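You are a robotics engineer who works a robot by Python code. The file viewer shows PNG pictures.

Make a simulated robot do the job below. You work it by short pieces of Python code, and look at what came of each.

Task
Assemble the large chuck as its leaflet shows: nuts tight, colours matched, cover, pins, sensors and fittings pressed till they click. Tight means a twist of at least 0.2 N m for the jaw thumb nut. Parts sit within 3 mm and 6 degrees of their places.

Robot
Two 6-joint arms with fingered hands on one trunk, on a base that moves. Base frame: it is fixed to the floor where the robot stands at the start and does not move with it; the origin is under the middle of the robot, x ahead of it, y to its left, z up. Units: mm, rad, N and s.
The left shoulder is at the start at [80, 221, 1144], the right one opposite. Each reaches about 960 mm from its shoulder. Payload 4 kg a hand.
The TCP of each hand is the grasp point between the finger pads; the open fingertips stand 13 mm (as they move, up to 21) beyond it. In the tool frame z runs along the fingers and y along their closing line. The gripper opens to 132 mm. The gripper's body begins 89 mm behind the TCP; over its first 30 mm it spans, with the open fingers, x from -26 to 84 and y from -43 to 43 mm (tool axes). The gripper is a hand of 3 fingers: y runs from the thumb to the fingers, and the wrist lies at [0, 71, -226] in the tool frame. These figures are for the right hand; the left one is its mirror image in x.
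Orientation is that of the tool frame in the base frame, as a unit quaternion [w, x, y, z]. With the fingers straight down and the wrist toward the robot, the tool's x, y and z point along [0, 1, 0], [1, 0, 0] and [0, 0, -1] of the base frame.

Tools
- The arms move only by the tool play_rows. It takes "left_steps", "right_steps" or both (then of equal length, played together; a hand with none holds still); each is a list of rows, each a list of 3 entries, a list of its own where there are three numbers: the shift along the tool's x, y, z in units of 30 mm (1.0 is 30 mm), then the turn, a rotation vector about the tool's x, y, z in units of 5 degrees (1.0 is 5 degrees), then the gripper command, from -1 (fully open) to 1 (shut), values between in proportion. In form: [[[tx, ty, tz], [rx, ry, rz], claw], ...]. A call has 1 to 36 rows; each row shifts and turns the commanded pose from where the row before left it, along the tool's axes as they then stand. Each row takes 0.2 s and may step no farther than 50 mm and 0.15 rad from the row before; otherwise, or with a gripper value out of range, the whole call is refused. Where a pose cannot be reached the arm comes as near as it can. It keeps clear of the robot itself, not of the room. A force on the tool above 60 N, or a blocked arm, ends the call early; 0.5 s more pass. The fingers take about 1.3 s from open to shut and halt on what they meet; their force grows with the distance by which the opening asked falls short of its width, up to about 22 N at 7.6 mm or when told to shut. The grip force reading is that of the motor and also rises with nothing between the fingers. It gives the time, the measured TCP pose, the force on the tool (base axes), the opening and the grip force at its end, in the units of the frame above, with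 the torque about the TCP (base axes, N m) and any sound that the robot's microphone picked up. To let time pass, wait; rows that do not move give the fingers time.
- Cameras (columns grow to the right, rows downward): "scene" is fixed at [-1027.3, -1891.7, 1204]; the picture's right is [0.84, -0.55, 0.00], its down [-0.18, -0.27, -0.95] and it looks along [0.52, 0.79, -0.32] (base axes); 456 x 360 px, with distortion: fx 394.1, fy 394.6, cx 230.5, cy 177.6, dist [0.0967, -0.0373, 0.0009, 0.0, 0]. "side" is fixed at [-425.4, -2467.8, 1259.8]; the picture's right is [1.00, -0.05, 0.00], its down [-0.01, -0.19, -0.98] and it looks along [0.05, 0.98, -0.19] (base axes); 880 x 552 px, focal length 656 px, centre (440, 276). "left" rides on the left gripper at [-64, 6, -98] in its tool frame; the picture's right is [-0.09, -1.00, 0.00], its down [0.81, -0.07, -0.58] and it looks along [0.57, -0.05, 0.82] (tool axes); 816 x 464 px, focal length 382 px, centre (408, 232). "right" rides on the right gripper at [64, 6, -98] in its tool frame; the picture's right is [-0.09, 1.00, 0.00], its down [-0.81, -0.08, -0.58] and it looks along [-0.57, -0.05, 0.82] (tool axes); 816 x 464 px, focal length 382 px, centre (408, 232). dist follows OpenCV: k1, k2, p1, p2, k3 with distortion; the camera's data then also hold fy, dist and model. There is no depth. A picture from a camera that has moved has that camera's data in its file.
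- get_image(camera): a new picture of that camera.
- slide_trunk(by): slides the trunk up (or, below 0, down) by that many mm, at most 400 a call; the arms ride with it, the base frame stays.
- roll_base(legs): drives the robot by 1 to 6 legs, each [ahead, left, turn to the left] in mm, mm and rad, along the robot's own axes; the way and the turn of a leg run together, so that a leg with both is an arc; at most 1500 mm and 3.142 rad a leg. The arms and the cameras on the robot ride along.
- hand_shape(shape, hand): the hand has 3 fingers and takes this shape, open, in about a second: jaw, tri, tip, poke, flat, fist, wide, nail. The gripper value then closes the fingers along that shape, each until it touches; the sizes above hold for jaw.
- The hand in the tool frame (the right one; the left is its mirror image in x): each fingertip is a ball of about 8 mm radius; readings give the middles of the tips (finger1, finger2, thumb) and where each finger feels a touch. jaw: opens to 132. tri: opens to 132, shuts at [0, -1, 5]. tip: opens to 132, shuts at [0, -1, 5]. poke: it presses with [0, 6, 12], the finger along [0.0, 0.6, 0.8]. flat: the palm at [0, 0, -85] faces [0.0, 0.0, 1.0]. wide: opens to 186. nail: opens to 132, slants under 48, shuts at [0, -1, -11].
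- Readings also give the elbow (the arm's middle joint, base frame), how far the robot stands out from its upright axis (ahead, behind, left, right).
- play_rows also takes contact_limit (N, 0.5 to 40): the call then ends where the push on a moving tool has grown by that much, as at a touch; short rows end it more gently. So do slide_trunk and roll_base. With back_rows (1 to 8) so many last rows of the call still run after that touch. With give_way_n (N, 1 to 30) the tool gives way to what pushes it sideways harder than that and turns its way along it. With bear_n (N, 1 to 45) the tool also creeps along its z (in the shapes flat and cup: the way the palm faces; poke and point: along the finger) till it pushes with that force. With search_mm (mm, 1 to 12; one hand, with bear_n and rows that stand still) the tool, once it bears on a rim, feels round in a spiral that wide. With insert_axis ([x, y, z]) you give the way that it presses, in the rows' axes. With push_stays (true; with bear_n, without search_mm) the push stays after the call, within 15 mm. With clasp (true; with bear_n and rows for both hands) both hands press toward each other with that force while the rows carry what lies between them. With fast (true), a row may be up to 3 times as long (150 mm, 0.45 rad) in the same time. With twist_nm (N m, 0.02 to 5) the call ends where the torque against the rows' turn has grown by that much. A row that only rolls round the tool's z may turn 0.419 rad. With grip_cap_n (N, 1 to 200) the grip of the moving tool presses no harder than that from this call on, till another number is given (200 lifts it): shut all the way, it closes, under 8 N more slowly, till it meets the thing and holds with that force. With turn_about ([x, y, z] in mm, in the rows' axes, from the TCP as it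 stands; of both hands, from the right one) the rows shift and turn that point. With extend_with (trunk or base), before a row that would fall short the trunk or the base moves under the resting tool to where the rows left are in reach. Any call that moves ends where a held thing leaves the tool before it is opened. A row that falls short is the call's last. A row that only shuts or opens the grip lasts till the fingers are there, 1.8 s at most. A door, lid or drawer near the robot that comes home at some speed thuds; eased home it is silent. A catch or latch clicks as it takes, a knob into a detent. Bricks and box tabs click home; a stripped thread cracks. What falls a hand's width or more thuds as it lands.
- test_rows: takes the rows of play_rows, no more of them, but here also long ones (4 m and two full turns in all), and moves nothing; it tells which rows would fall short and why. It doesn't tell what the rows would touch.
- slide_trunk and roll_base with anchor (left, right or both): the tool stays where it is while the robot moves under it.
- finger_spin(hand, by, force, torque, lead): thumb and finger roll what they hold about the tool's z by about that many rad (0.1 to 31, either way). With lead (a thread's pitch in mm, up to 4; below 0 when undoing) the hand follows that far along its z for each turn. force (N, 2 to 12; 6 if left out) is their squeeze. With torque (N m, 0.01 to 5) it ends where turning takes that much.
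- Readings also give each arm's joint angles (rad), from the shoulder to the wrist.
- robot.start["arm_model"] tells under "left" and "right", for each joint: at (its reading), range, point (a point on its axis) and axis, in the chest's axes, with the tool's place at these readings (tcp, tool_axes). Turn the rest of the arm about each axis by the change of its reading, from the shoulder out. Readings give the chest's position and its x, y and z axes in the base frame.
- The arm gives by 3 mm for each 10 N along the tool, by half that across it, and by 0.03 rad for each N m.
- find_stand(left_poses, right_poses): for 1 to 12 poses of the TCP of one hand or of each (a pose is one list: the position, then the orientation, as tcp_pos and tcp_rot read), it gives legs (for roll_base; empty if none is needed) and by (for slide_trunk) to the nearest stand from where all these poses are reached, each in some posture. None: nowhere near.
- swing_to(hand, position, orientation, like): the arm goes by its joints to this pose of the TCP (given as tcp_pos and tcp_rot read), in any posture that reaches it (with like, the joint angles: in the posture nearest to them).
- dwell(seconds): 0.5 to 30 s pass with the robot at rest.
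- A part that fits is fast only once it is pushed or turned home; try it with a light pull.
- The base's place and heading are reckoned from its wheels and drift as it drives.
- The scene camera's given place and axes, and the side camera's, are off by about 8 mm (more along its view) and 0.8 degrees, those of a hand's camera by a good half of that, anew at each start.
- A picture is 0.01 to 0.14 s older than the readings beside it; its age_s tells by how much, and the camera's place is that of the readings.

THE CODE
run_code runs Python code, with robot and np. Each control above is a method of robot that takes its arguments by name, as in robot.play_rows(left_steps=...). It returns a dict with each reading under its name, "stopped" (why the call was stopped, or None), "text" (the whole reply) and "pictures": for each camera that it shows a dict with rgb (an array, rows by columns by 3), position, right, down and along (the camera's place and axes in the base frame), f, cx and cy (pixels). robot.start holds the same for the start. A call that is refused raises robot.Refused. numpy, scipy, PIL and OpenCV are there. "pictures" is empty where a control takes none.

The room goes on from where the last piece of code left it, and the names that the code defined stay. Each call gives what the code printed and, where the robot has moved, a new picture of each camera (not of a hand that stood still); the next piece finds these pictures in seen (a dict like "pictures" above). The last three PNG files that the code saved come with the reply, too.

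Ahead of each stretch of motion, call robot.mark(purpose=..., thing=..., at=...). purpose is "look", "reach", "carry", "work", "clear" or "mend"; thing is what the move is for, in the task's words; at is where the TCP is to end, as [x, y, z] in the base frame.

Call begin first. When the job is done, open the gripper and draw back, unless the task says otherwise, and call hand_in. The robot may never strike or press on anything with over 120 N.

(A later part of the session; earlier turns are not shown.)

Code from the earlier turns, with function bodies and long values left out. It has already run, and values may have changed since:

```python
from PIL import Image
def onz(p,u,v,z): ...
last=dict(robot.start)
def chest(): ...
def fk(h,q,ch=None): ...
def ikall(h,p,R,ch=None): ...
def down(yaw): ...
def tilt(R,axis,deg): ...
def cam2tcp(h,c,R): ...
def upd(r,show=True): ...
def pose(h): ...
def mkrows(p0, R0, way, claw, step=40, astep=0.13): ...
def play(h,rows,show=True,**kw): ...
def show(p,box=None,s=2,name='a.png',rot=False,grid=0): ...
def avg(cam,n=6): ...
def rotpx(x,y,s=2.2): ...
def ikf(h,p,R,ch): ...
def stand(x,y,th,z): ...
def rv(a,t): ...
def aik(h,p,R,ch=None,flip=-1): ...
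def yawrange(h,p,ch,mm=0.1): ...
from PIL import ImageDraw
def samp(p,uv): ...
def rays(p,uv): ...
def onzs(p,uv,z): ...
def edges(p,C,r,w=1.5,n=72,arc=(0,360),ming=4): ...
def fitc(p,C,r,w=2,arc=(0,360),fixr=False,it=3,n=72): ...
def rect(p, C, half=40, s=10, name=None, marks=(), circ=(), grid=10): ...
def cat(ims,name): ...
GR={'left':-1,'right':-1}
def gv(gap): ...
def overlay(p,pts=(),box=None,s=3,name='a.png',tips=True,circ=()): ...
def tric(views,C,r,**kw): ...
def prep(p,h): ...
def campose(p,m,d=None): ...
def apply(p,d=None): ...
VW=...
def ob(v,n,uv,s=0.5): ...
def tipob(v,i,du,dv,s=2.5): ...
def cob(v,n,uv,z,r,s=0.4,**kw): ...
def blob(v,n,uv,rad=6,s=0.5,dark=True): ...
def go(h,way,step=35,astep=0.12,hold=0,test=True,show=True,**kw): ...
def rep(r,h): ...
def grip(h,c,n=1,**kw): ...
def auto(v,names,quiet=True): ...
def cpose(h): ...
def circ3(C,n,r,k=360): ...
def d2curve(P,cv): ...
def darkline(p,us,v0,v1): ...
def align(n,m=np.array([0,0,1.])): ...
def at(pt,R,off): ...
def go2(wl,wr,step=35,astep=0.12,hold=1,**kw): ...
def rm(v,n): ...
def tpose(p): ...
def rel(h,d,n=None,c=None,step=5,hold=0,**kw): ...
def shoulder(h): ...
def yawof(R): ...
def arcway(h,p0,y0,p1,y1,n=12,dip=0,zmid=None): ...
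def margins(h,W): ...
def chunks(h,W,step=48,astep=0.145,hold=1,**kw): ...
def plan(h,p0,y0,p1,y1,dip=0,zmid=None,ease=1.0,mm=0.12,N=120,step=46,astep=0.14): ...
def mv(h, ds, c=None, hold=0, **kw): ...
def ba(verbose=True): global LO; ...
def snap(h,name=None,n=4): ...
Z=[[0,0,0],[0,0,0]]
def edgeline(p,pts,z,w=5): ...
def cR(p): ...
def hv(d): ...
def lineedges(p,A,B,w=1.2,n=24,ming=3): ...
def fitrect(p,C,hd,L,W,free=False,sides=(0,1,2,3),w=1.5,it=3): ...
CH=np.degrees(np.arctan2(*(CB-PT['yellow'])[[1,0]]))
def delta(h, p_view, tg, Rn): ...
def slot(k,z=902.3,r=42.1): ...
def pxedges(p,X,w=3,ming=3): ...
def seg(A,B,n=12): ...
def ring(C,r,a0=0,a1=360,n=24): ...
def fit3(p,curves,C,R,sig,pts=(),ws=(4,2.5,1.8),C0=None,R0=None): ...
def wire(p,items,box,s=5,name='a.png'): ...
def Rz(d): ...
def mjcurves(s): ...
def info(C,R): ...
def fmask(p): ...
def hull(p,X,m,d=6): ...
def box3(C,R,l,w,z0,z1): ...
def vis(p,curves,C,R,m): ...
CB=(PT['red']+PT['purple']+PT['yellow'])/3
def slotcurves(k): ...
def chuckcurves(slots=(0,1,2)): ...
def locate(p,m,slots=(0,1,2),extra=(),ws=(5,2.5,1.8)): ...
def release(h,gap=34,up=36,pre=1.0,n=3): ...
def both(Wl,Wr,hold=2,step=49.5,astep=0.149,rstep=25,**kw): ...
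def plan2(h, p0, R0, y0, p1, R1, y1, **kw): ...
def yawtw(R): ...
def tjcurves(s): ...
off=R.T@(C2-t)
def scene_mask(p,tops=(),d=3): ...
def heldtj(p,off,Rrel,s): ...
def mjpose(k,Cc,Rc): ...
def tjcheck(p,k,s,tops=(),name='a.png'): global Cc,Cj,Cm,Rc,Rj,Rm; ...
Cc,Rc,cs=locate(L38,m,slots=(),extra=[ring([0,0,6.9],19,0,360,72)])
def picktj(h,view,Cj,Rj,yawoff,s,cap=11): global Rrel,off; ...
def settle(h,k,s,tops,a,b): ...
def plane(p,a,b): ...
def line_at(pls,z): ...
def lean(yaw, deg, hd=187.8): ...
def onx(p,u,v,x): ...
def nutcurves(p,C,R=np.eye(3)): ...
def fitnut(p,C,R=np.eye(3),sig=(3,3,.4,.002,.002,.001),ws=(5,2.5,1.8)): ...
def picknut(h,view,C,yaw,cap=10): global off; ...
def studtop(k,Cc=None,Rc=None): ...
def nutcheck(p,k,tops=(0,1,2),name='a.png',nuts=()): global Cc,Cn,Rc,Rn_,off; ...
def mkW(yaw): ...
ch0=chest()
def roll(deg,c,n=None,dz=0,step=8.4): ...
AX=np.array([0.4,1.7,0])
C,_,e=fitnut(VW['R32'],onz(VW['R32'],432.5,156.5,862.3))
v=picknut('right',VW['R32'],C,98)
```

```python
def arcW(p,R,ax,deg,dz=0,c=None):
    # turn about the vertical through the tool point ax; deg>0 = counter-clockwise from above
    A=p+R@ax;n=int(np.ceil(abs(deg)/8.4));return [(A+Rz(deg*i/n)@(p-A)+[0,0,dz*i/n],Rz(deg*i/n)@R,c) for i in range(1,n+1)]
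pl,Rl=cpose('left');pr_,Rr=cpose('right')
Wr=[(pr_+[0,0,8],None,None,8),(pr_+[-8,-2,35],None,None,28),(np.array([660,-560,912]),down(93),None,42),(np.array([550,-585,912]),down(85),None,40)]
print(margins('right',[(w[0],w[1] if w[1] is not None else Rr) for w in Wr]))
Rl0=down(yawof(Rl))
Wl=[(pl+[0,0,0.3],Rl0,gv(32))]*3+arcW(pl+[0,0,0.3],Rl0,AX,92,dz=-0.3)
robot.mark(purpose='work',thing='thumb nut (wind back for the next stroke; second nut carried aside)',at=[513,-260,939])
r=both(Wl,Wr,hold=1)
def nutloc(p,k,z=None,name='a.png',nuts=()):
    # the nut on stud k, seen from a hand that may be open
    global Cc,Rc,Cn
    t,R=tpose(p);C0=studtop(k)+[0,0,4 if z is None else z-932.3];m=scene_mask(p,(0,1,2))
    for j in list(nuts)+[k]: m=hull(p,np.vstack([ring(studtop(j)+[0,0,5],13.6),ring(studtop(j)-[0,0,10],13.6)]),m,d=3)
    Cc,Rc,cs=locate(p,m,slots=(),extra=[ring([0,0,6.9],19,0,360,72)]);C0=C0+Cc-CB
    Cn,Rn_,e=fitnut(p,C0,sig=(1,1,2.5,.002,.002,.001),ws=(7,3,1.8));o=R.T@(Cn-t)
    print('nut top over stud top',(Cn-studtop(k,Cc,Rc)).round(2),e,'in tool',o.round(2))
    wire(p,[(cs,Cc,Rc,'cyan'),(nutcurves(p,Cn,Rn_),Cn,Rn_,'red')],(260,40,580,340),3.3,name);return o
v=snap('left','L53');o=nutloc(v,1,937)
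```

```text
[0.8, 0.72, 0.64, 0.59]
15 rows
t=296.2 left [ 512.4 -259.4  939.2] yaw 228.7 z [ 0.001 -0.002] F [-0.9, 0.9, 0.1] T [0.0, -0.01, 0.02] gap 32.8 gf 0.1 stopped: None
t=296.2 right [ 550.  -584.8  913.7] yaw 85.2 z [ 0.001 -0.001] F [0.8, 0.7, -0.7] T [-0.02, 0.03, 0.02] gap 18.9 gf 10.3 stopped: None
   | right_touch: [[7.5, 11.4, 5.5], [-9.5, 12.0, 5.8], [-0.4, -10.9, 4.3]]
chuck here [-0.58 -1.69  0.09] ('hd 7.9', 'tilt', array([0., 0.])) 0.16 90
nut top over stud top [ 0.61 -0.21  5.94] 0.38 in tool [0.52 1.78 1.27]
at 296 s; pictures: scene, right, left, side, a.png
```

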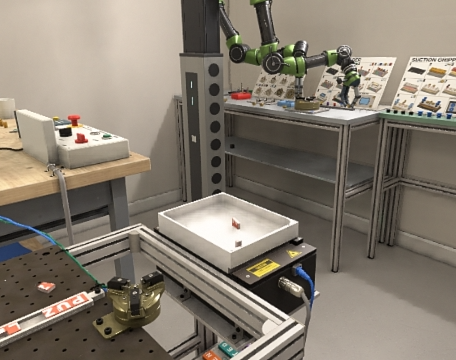

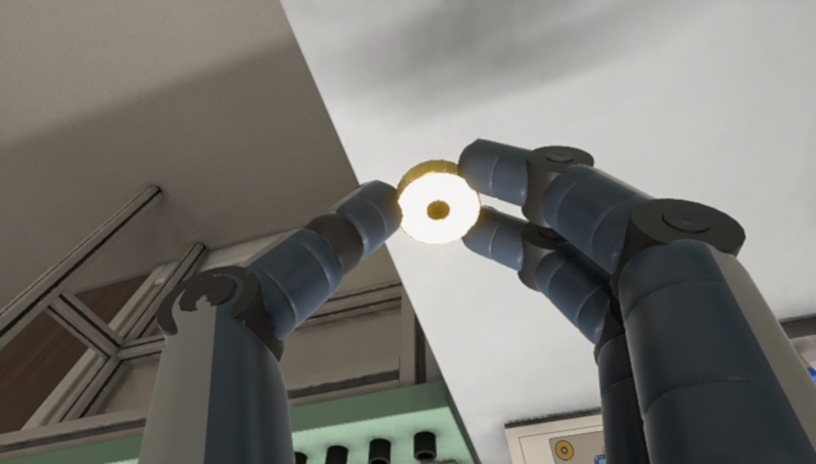

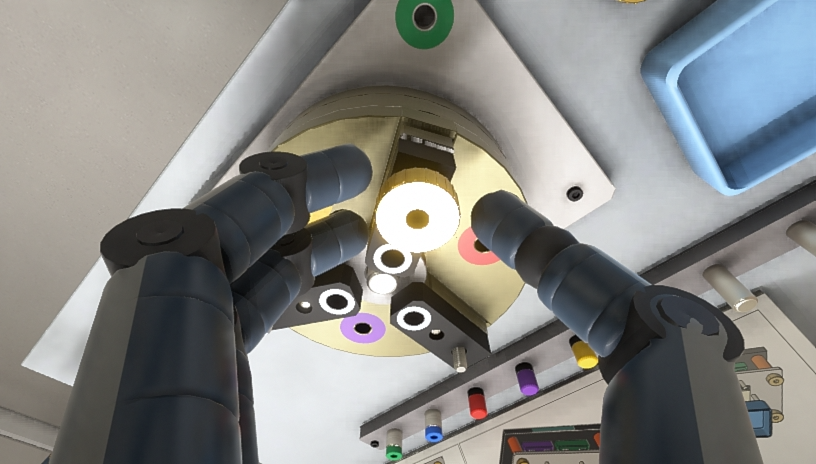

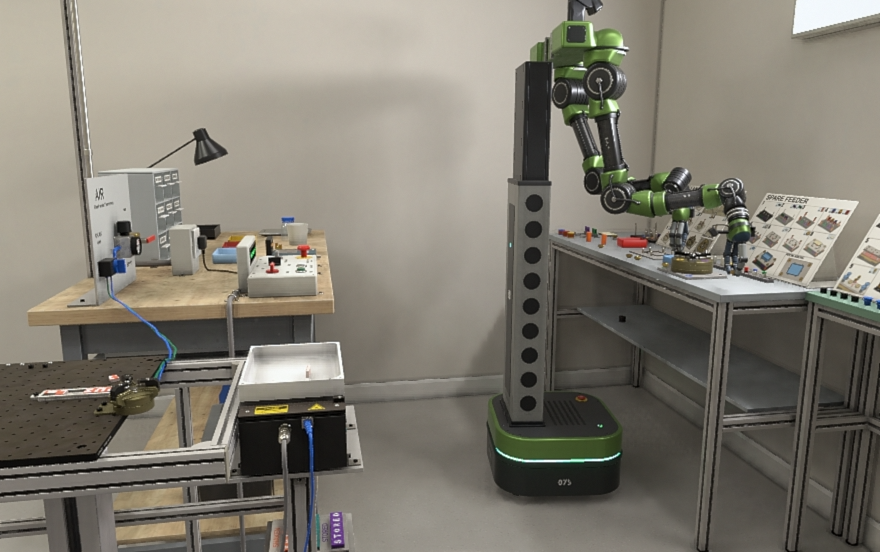

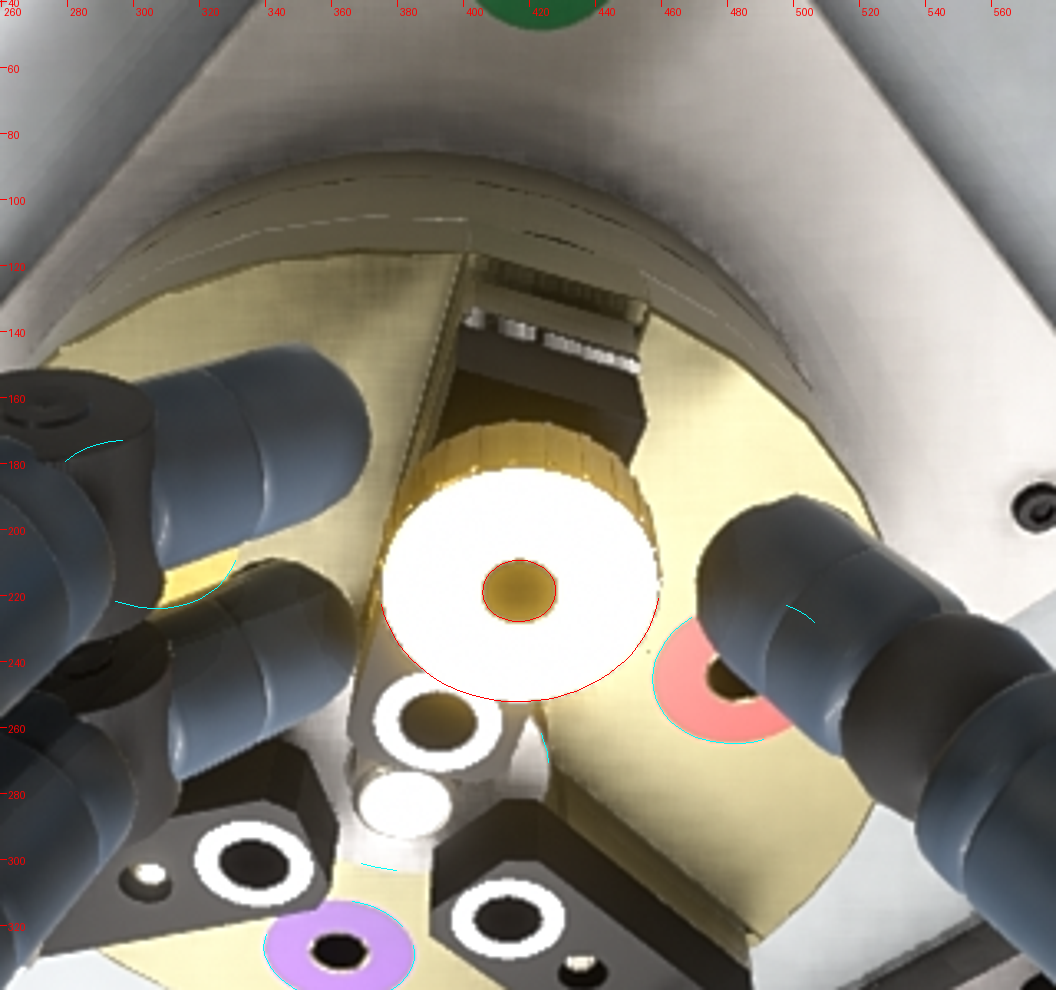

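```python
def stroke(h,deg,ax,tw=0.26,cap=14,bear=2):
    y0=yawof(cpose(h)[1]);z0=cpose(h)[0][2]
    grip(h,1,grip_cap_n=cap)
    r=play(h,roll(deg,1)+[Z+[1]],turn_about=list(map(float,ax)),twist_nm=tw,bear_n=bear)
    print('turned',round((y0-yawof(cpose(h)[1]))%360,1),'dz',round(cpose(h)[0][2]-z0,2));return r
def windback(h,yaw,ax,dz=0,d=(0,0)):
    p,R=cpose(h);deg=(yaw-yawof(R))%360;g=gv(32)
    rows=[[[0,0,-0.5/30],[0,0,0],g],Z+[g]]+roll(-deg,g,dz=dz+0.5)+[Z+[g]]
    r=play(h,rows,turn_about=list(map(float,ax)));GR[h]=g;return r
robot.mark(purpose='work',thing='thumb nut (screw on)',at=[513,-260,938])
r=stroke('left',90,[0.4,1.75,0])
v=snap('left','L54');o=nutloc(v,1,936.5)
```

```text
t=297.6 left [ 513.1 -259.   939. ] yaw 228.6 z [-0.001  0.001] F [1.5, -1.0, -0.1] T [-0.02, 0.0, -0.01] gap 18.7 gf 10.2 stopped: None
   | left_touch: [[-8.1, 11.7, 4.9], [9.1, 12.6, 5.2], [-1.1, -10.5, 3.6]]
   tips [[-12.3, 15.9, 5.4], [11.7, 16.1, 4.9], [0.1, -17.7, 2.3]]
t=300.5 left [ 512.9 -260.7  937.8] yaw 138.8 z [0.003 0.001] F [-0.4, 1.0, 2.9] T [-0.02, -0.02, 0.05] gap 18.5 gf 13.7 stopped: None
   | left_touch: [[-9.0, 11.1, 5.9], [8.3, 11.1, 4.3], [0.1, -10.7, 2.9]]
turned 89.9 dz -1.42
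chuck here [-0.14  0.09 -0.22] ('hd 8.0', 'tilt', array([0., 0.])) 0.11 128
nut top over stud top [-0.11 -0.06  6.33] 0.26 in tool [-0.18  2.18 -0.24]
at 301 s; pictures: scene, left, side, a.png
```

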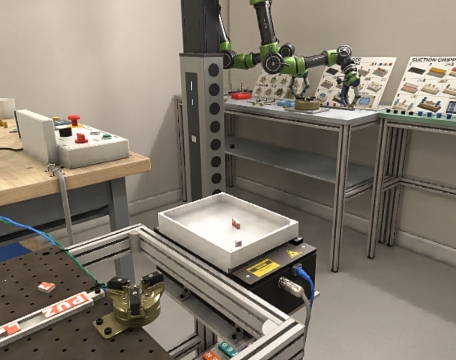

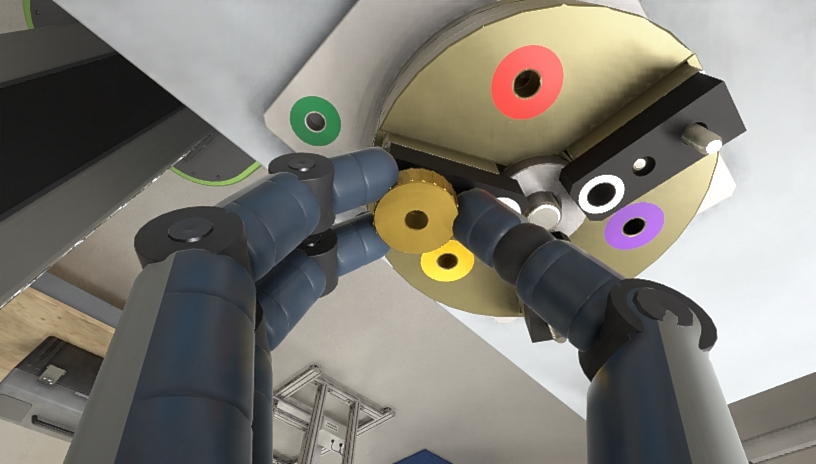

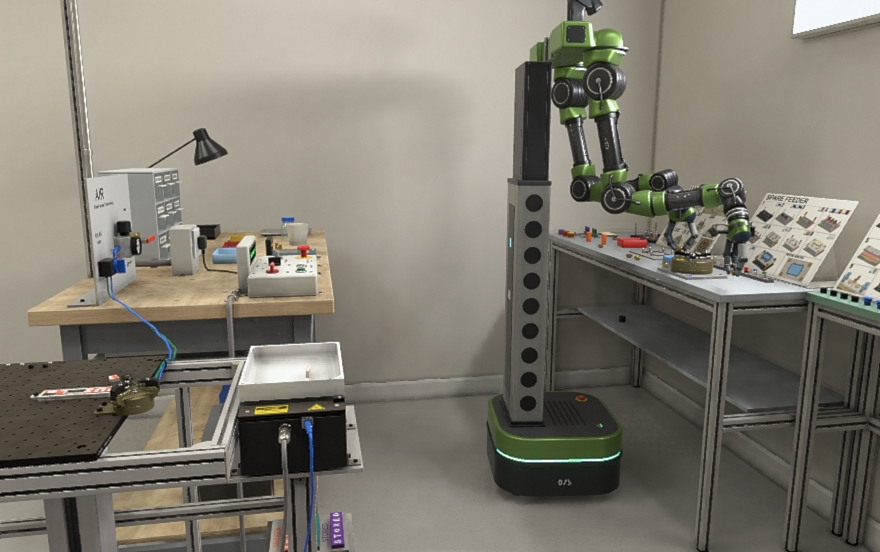

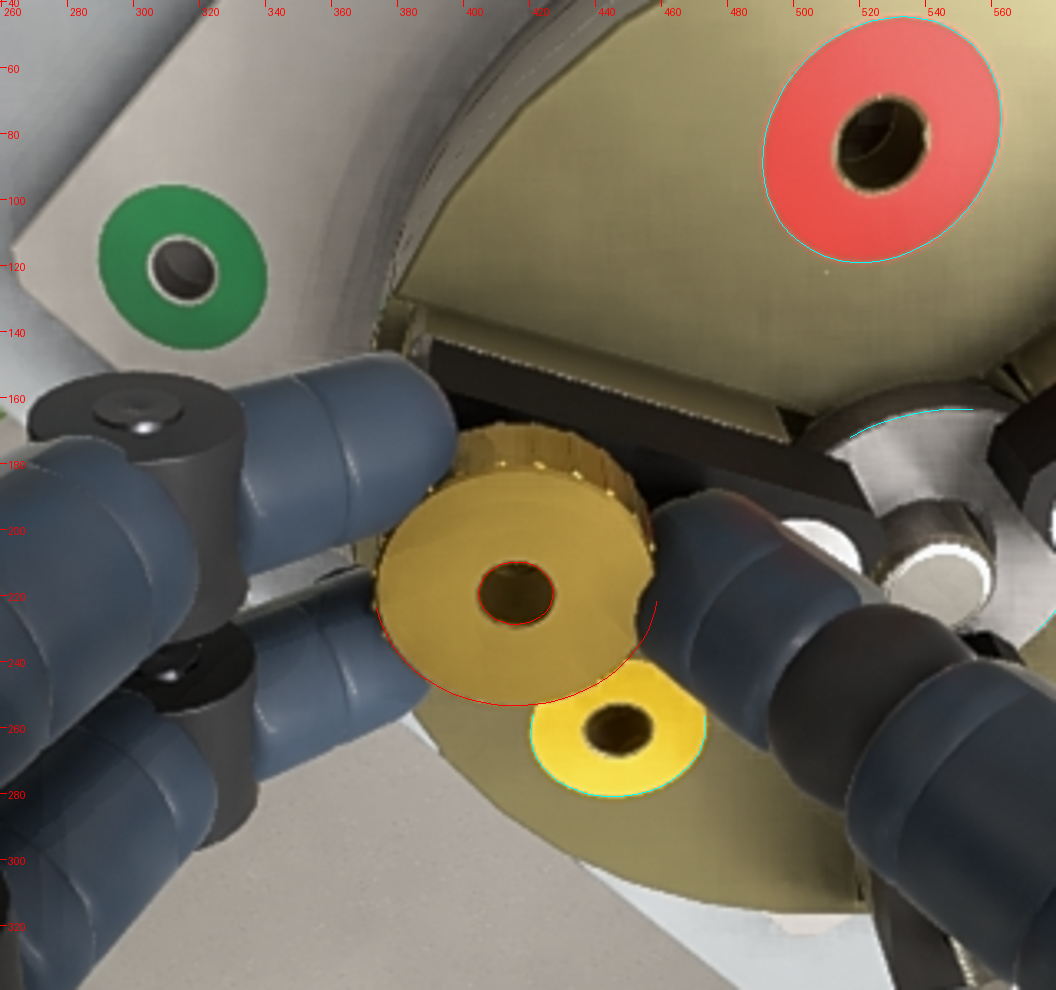

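```python
def nutz(p,k,nuts=(),verbose=True):
    m=scene_mask(p,(0,1,2))
    for j in list(nuts)+[k]: m=hull(p,np.vstack([ring(studtop(j)+[0,0,6],13.6),ring(studtop(j)-[0,0,10],13.6)]),m,d=3)
    cs=vis(p,chuckcurves(())+[ring([0,0,6.9],19,0,360,72)],CB,Rz(CH),m)
    Cc,Rc,e=fit3(p,cs,CB,Rz(CH),np.array([2,2,0.7,.002,.002,.004]),ws=(5,2.5,1.8));S=studtop(k,Cc,Rc)
    best=None
    for z0 in (2,4,6):
        C,_,e=fit3(p,[ring([0,0,0],3.42,n=36)],S+[0,0,z0],np.eye(3),np.array([3,3,.01,.001,.001,.001]),ws=(5,2.5,1.8))
        if best is None or e<best[1]: best=(C,e)
    C=best[0];o=p['position'];d=C-o;s=((S-o)[:2]@d[:2])/(d[:2]@d[:2]);X=o+s*d
    t,R=tpose(p);ot=R.T@(X-t)
    if verbose: print('nut top over stud top %.2f'%(X[2]-S[2]),'side',(X-S)[:2].round(2),'err',best[1],'in tool',ot.round(2))
    return X[2]-S[2],ot
for nm in ('L49','L50','L51','L52','L53','L54'): print(nm,end=' ');nutz(VW[nm],1)
```

```text
L49 nut top over stud top 5.84 side [0.61 0.09] err 0.7 in tool [0.22 1.27 2.16]
L50 nut top over stud top 5.77 side [0.67 0.09] err 0.71 in tool [0.36 1.24 1.81]
L51 nut top over stud top 5.95 side [0.53 0.07] err 0.7 in tool [0.34 1.71 1.77]
L52 nut top over stud top 5.17 side [ 0.08 -0.05] err 0.45 in tool [0.07 1.71 2.03]
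L53 nut top over stud top 6.40 side [0.12 0.17] err 0.2 in tool [-0.09  1.79  0.81]
L54 nut top over stud top 6.57 side [-0.01  0.01] err 0.39 in tool [-0.29  2.14 -0.48]
at 301 s; pictures: none, as the robot has not moved
```

```python
robot.mark(purpose='work',thing='thumb nut (screw on)',at=[513,-260,938])
r=windback('left',229,[0.2,1.8,0],dz=-0.6)
v=snap('left','L55');nutz(v,1);o=nutloc(v,1,937)
ims=[]
for nm in ('L53','L55'):
    q=VW[nm];ims.append(overlay(q,box=(340,110,500,310),s=4,name=None,tips=False))
cat(ims,'b.png')
```

```text
t=304.5 left [ 513.1 -258.2  938.6] yaw 229.2 z [ 0.001 -0.002] F [-0.9, 0.5, 0.3] T [0.04, 0.0, -0.01] gap 32.4 gf 0.0 stopped: None
nut top over stud top 6.65 side [0.2 0.3] err 0.5 in tool [ 0.46  1.87 -0.49]
chuck here [ 0.41 -1.06  0.55] ('hd 7.9', 'tilt', array([0., 0.])) 0.2 81
nut top over stud top [ 0.6  -0.06  5.74] 0.44 in tool [1.   1.88 0.41]
at 305 s; pictures: scene, left, side, a.png, b.png
```

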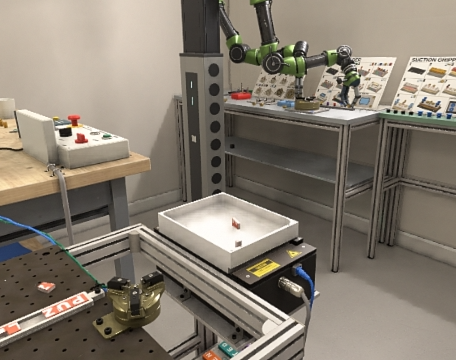

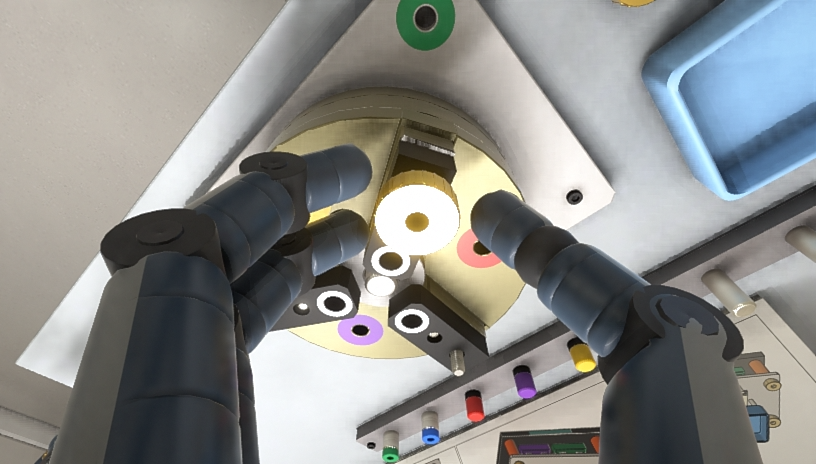

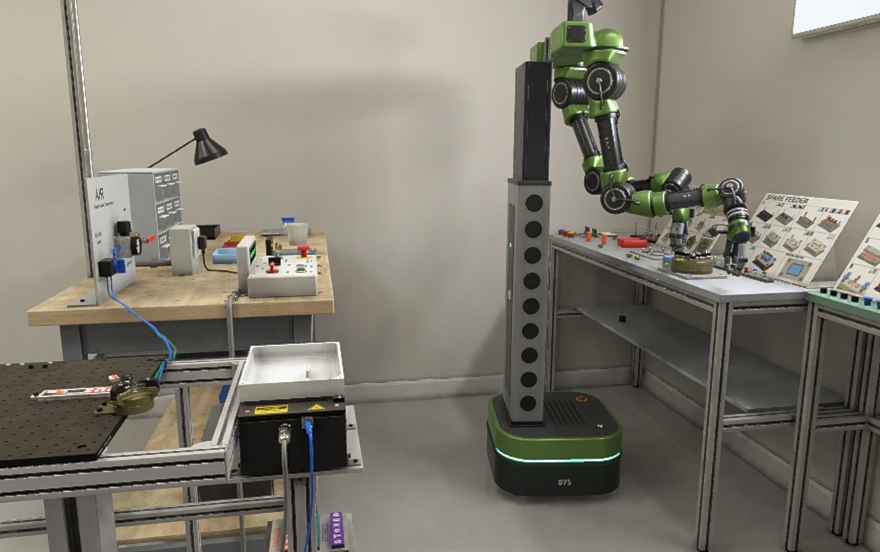

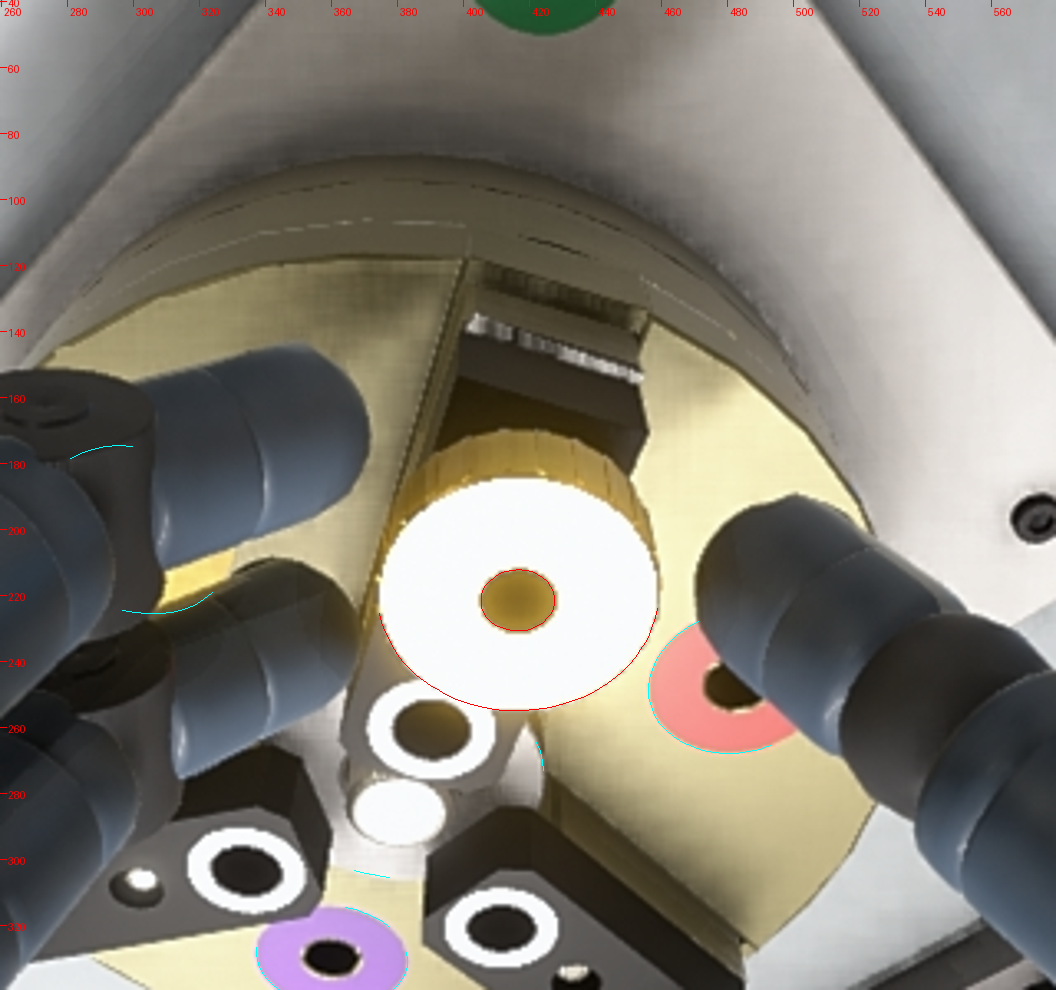

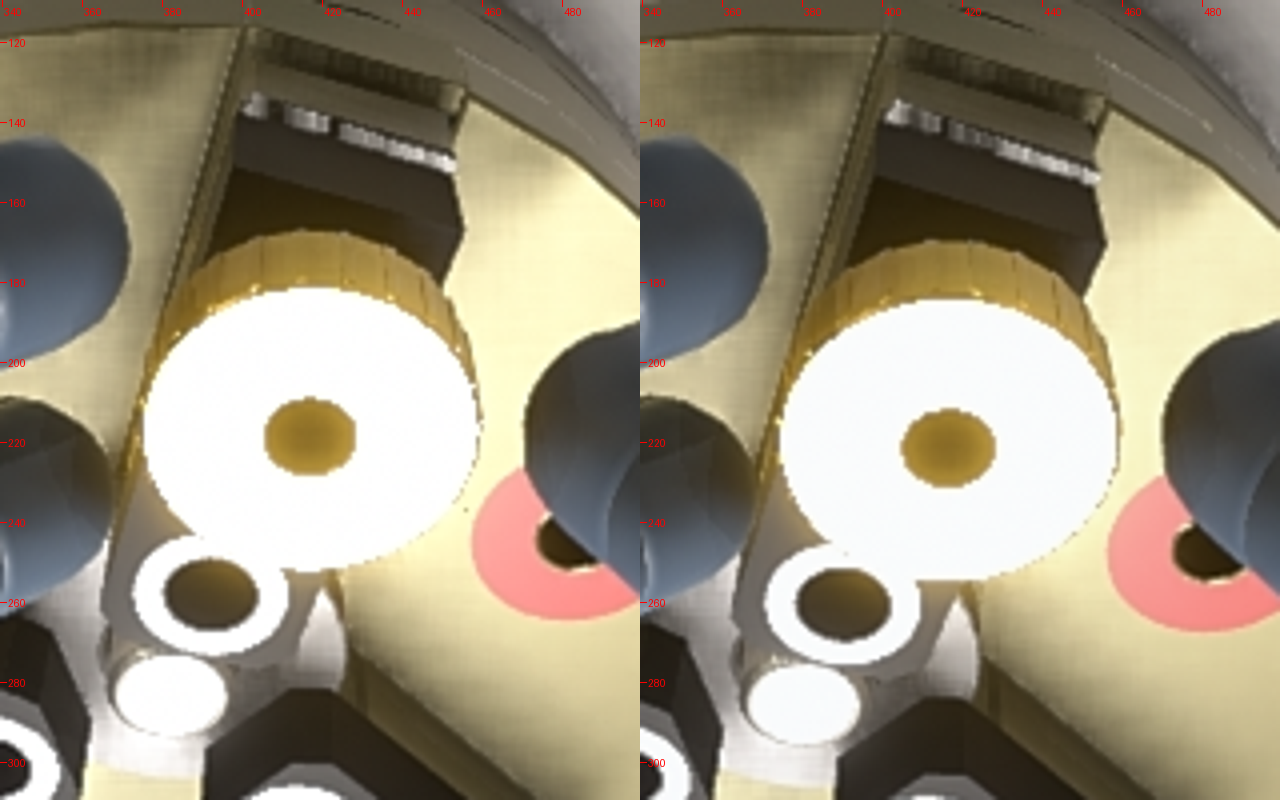

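```python
robot.mark(purpose='work',thing='thumb nut (screw on)',at=[513,-260,938])
r=robot.finger_spin(hand='left',by=6.3,force=10,torque=0.3,lead=0.5);upd(r,False);rep(r,'left');print(last['left_fingertips'])
v=snap('left','L56');nutz(v,1);o=nutloc(v,1,937)
```

```text
t=348.0 left [ 512.2 -261.3  936.6] yaw 159.4 z [0.001 0.009] F [0.0, 0.9, 0.0] T [-0.03, 0.05, -0.03] gap 28.5 gf 0.1 stopped: None
   | fingers rolled: 6.283
   | strokes: 6
[[-12.1, 22.3, 6.1], [12.3, 21.9, 5.2], [0.2, -22.4, 4.6]]
nut top over stud top 6.44 side [ 0.52 -0.11] err 0.52 in tool [-1.67  0.63 -1.64]
chuck here [ 0.01 -0.25 -0.06] ('hd 7.9', 'tilt', array([0., 0.])) 0.2 88
nut top over stud top [ 0.37 -1.02  4.82] 0.4 in tool [-0.75  0.45 -0.02]
at 348 s; pictures: scene, left, side, a.png
```

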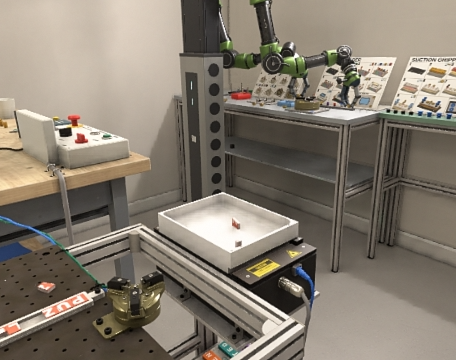

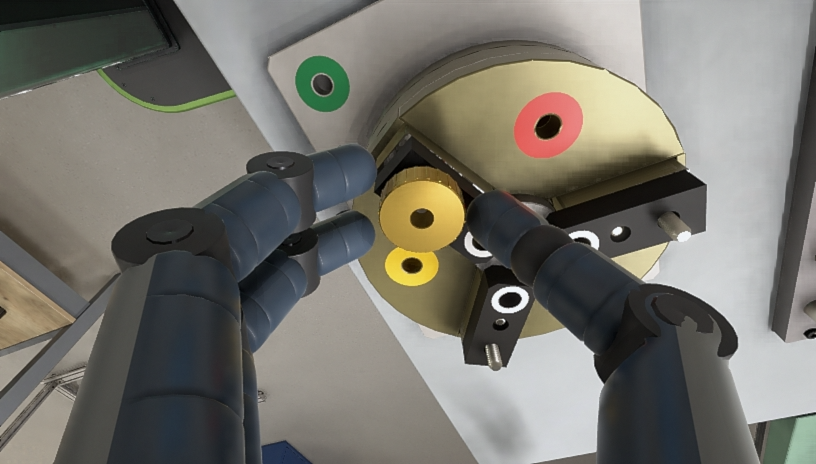

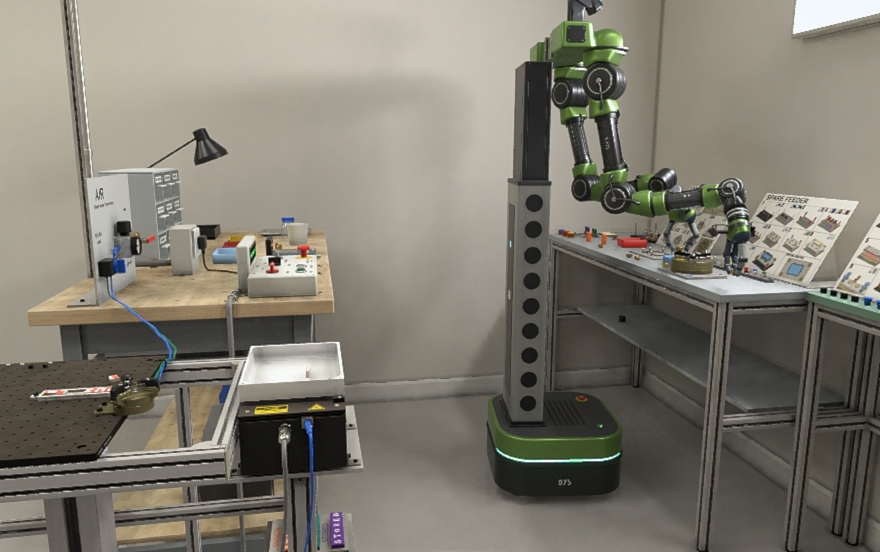

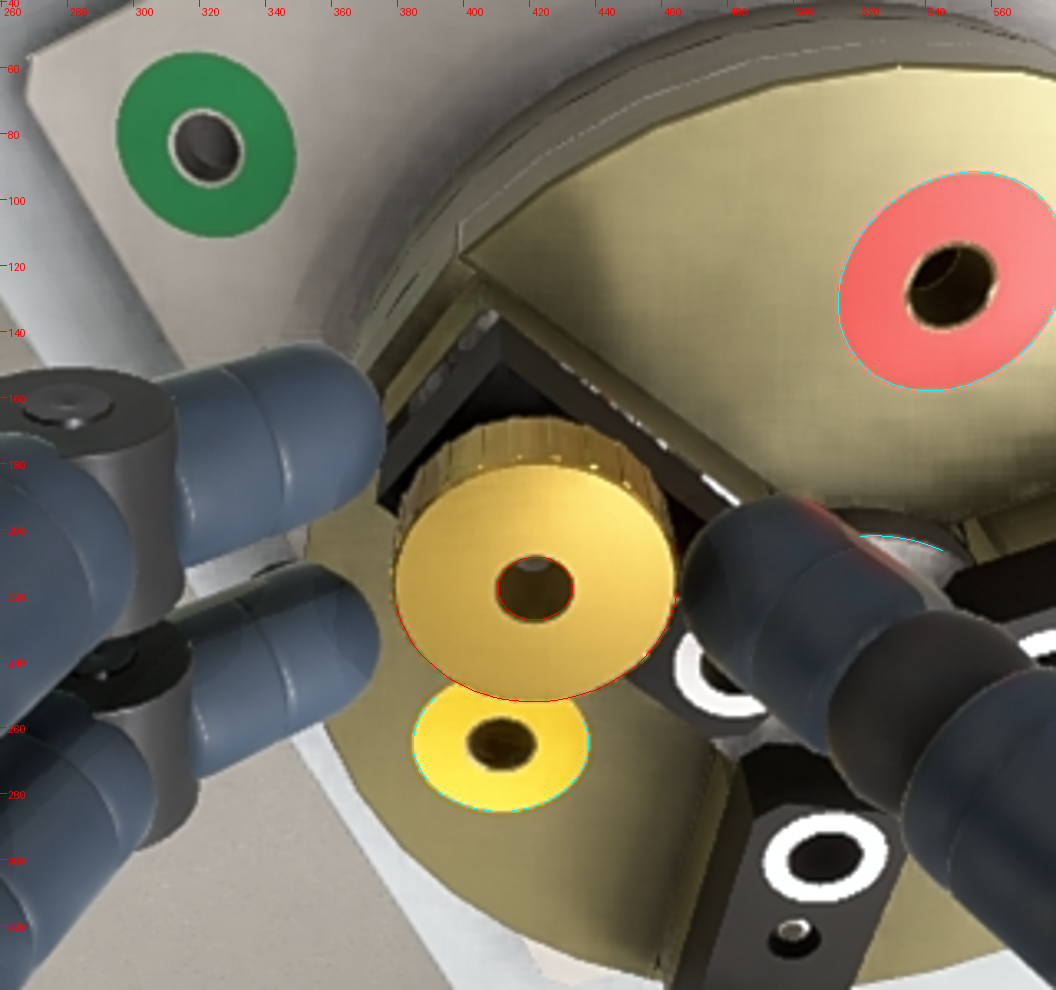

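```python
def bore(nm,c,s=12,g=2.2,half=15):
    q=VW[nm];u,v=int(round(c[0])),int(round(c[1]));a=q['rgb'][v-half:v+half,u-half:u+half].astype(float)/255
    a=np.clip(a*g,0,1)**0.8;im=Image.fromarray((a*255).astype(np.uint8)).resize((2*half*s,)*2,Image.BICUBIC);ImageDraw.Draw(im).text((3,3),nm,fill='red');return im
cat([bore('L46',(430,148)),bore('L47',(416,216)),bore('L49',(419,216)),bore('L51',(417,217))],'a.png')
cat([bore('L52',(417,216)),bore('L54',(416,219)),bore('L55',(417,221),g=1.2),bore('L56',(422,218))],'b.png')
pr=snap('right');cat([overlay(VW['L44'],box=(470,250,520,315),s=10,name=None,tips=False),overlay(VW['L56'],box=(650,200,705,255),s=10,name=None,tips=False),overlay(VW['L56'],box=(470,330,520,385),s=10,name=None,tips=False)],'c.png')
```

```text
at 348 s; pictures: a.png, b.png, c.png
```

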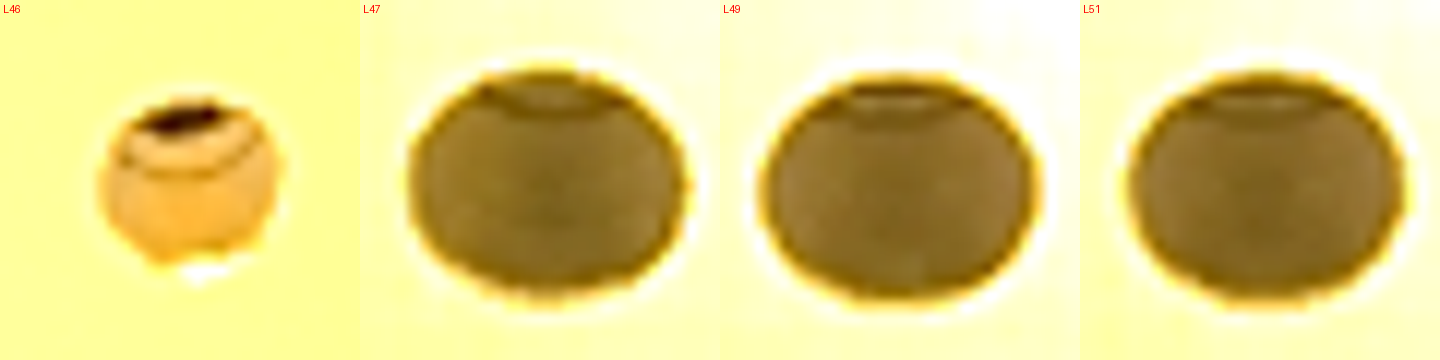

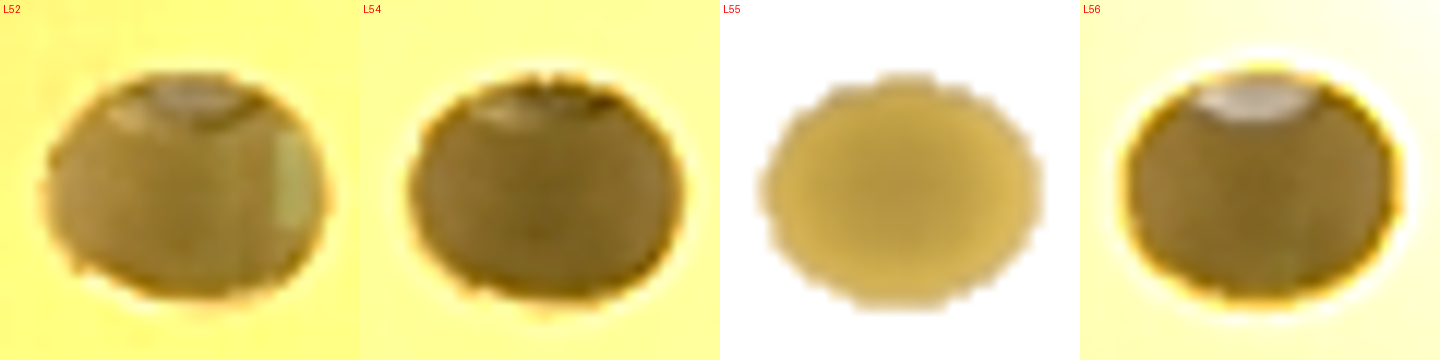

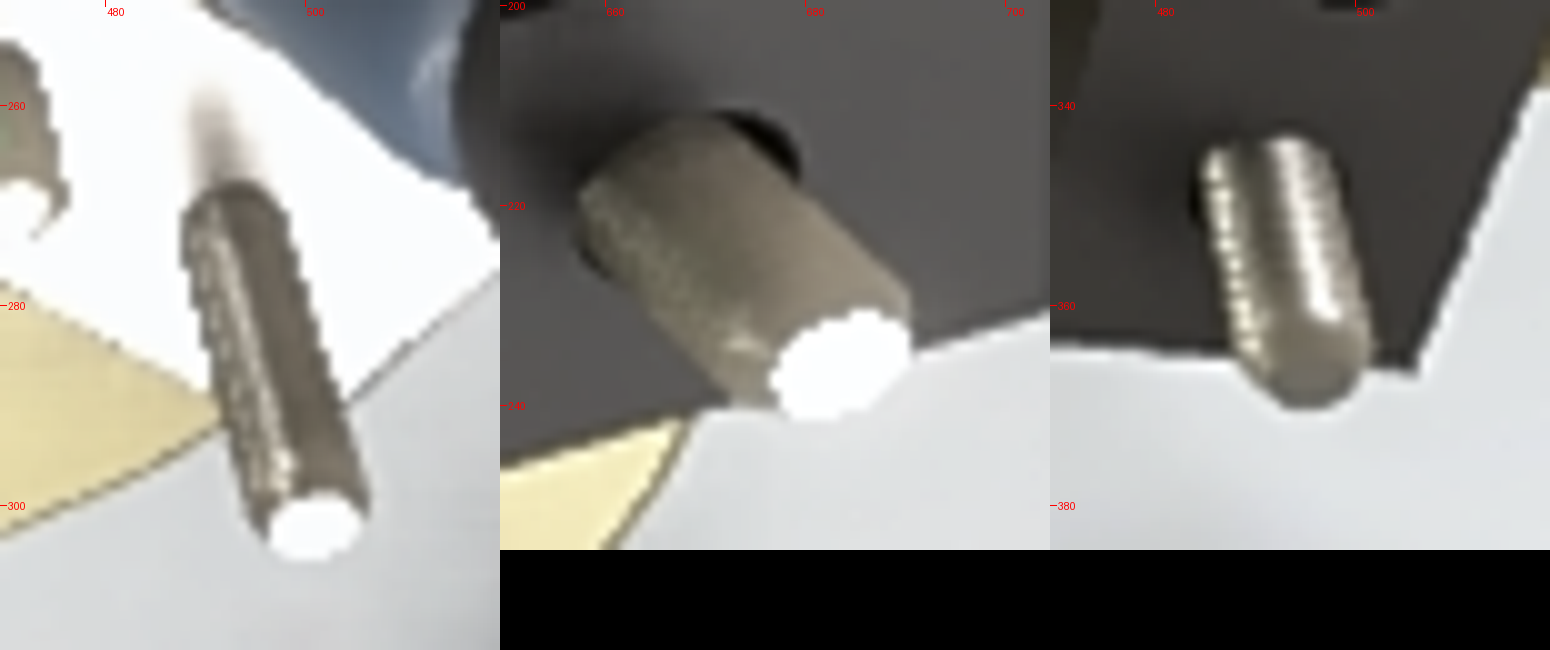

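```python
def spans(h,X,ch,mm=0.04):
    ys=np.arange(100,460,3) if h=='left' else np.arange(-150,260,3);out=[];cur=None;qp=None
    for y in ys:
        q,m=aik(h,X,down(y),ch);ok=m>mm and q[3]>0.25
        if ok and cur is not None and np.abs(q-qp).max()<1: cur[1]=int(y)
        elif ok: cur=[int(y),int(y)];out.append(cur)
        else: cur=None
        qp=q
    return out
ch0=chest()
for zt in (1485,1520,1550,1570,1585):
    ch=(np.array([ch0[0][0],ch0[0][1],zt]),ch0[1]);print(zt)
    for h in ('left','right'): print('   ',h,[spans(h,studtop(k)+[0,0,5],ch) for k in range(3)])
```

```text
1485
    left [[[100, 121], [139, 274], [346, 457]], [[100, 118], [136, 235], [376, 457]], [[100, 112], [133, 265], [340, 457]]]
    right [[[-150, -84], [84, 171], [189, 258]], [[-150, -81], [93, 177], [195, 258]], [[-150, -96], [78, 162], [180, 258]]]
1520
    left [[[100, 121], [139, 253], [370, 457]], [[100, 118], [136, 247], [367, 457]], [[100, 115], [130, 241], [364, 457]]]
    right [[[-150, -75], [75, 171], [189, 258]], [[-150, -75], [87, 177], [195, 258]], [[-150, -90], [69, 162], [177, 258]]]
1550
    left [[[100, 124], [139, 235], [385, 457]], [[100, 118], [136, 262], [352, 457]], [[100, 115], [130, 226], [379, 457]]]
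    right [[[-150, -69], [69, 171], [189, 258]], [[-150, -66], [78, 177], [195, 258]], [[-150, -81], [63, 162], [177, 258]]]
1570
    left [[[100, 124], [139, 223], [397, 457]], [[100, 118], [136, 457]], [[100, 115], [130, 214], [391, 457]]]
    right [[[-150, -63], [63, 171], [189, 258]], [[-150, -63], [72, 177], [192, 258]], [[-150, -78], [57, 162], [177, 258]]]
1585
    left [[[100, 124], [139, 214], [406, 457]], [[100, 118], [133, 457]], [[100, 115], [130, 205], [400, 457]]]
    right [[[-150, -57], [57, 171], [189, 258]], [[-150, -57], [69, 180], [192, 258]], [[-150, -72], [54, 162], [177, 258]]]
at 348 s; pictures: none, as the robot has not moved
```

```python
robot.mark(purpose='work',thing='thumb nut (wind back, raise the trunk for long strokes)',at=[513,-260,939])
p,R=cpose('left');t,Rv=tpose(VW['L56']);ax=np.array([-0.6,0.6,0])
W=[(p+[0,0,2.5],down(yawof(R)),gv(34),2)]
p1=p+[0,0,2.5];R1=down(yawof(R));A=p1+R1@ax
W+=[(A+[0,0,0]-Rz(d)@R1@(ax+(np.array([0.2,1.8,0])-ax)*d/60),Rz(d)@R1,None) for d in np.arange(1,9)*7.5]
r=go('left',W,astep=0.149,hold=0)
r=robot.slide_trunk(by=98,anchor='both');upd(r,False);rep(r,'left');rep(r,'right');print(last['chest position'])
v=snap('left','L57');nutz(v,1);o=nutloc(v,1,937)
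rows=roll(-230,gv(34),step=16)
print(robot.test_rows(left_steps=rows)['text'])
```

```text
t=350.6 left [ 513.4 -259.1  939.2] yaw 219.3 z [-0.001  0.002] F [-0.7, 0.0, 0.8] T [0.03, 0.01, 0.0] gap 34.2 gf 0.1 stopped: None
t=352.6 left [ 513.  -258.8  938.1] yaw 219.3 z [-0.     0.004] F [0.5, 0.1, 0.3] T [0.03, 0.03, 0.01] gap 34.2 gf 0.0 stopped: None
t=352.6 right [ 550.4 -585.2  913.3] yaw 85.2 z [ 0.001 -0.001] F [-0.9, 0.5, -0.1] T [0.01, 0.01, 0.01] gap 19.4 gf 10.1 stopped: None
   | right_touch: [[7.9, 10.8, 4.7], [-9.1, 10.8, 4.3], [-0.6, -11.3, 4.5]]
[132.4, -73.0, 1580.5]
nut top over stud top 6.45 side [0.03 0.03] err 0.17 in tool [-0.44  1.65 -0.16]
chuck here [-0.27 -0.37 -0.11] ('hd 7.9', 'tilt', array([ 0., -0.])) 0.18 90
nut top over stud top [ 0.94 -0.82  4.98] 0.47 in tool [0.81 1.48 1.3 ]
every row is in reach
left fingertips at the last pose, as now bent (base frame): [[525.0, -235.0, 933.0], [501.0, -235.0, 934.0], [512.0, -286.0, 935.0]]
at 353 s; pictures: scene, left, side, a.png
```

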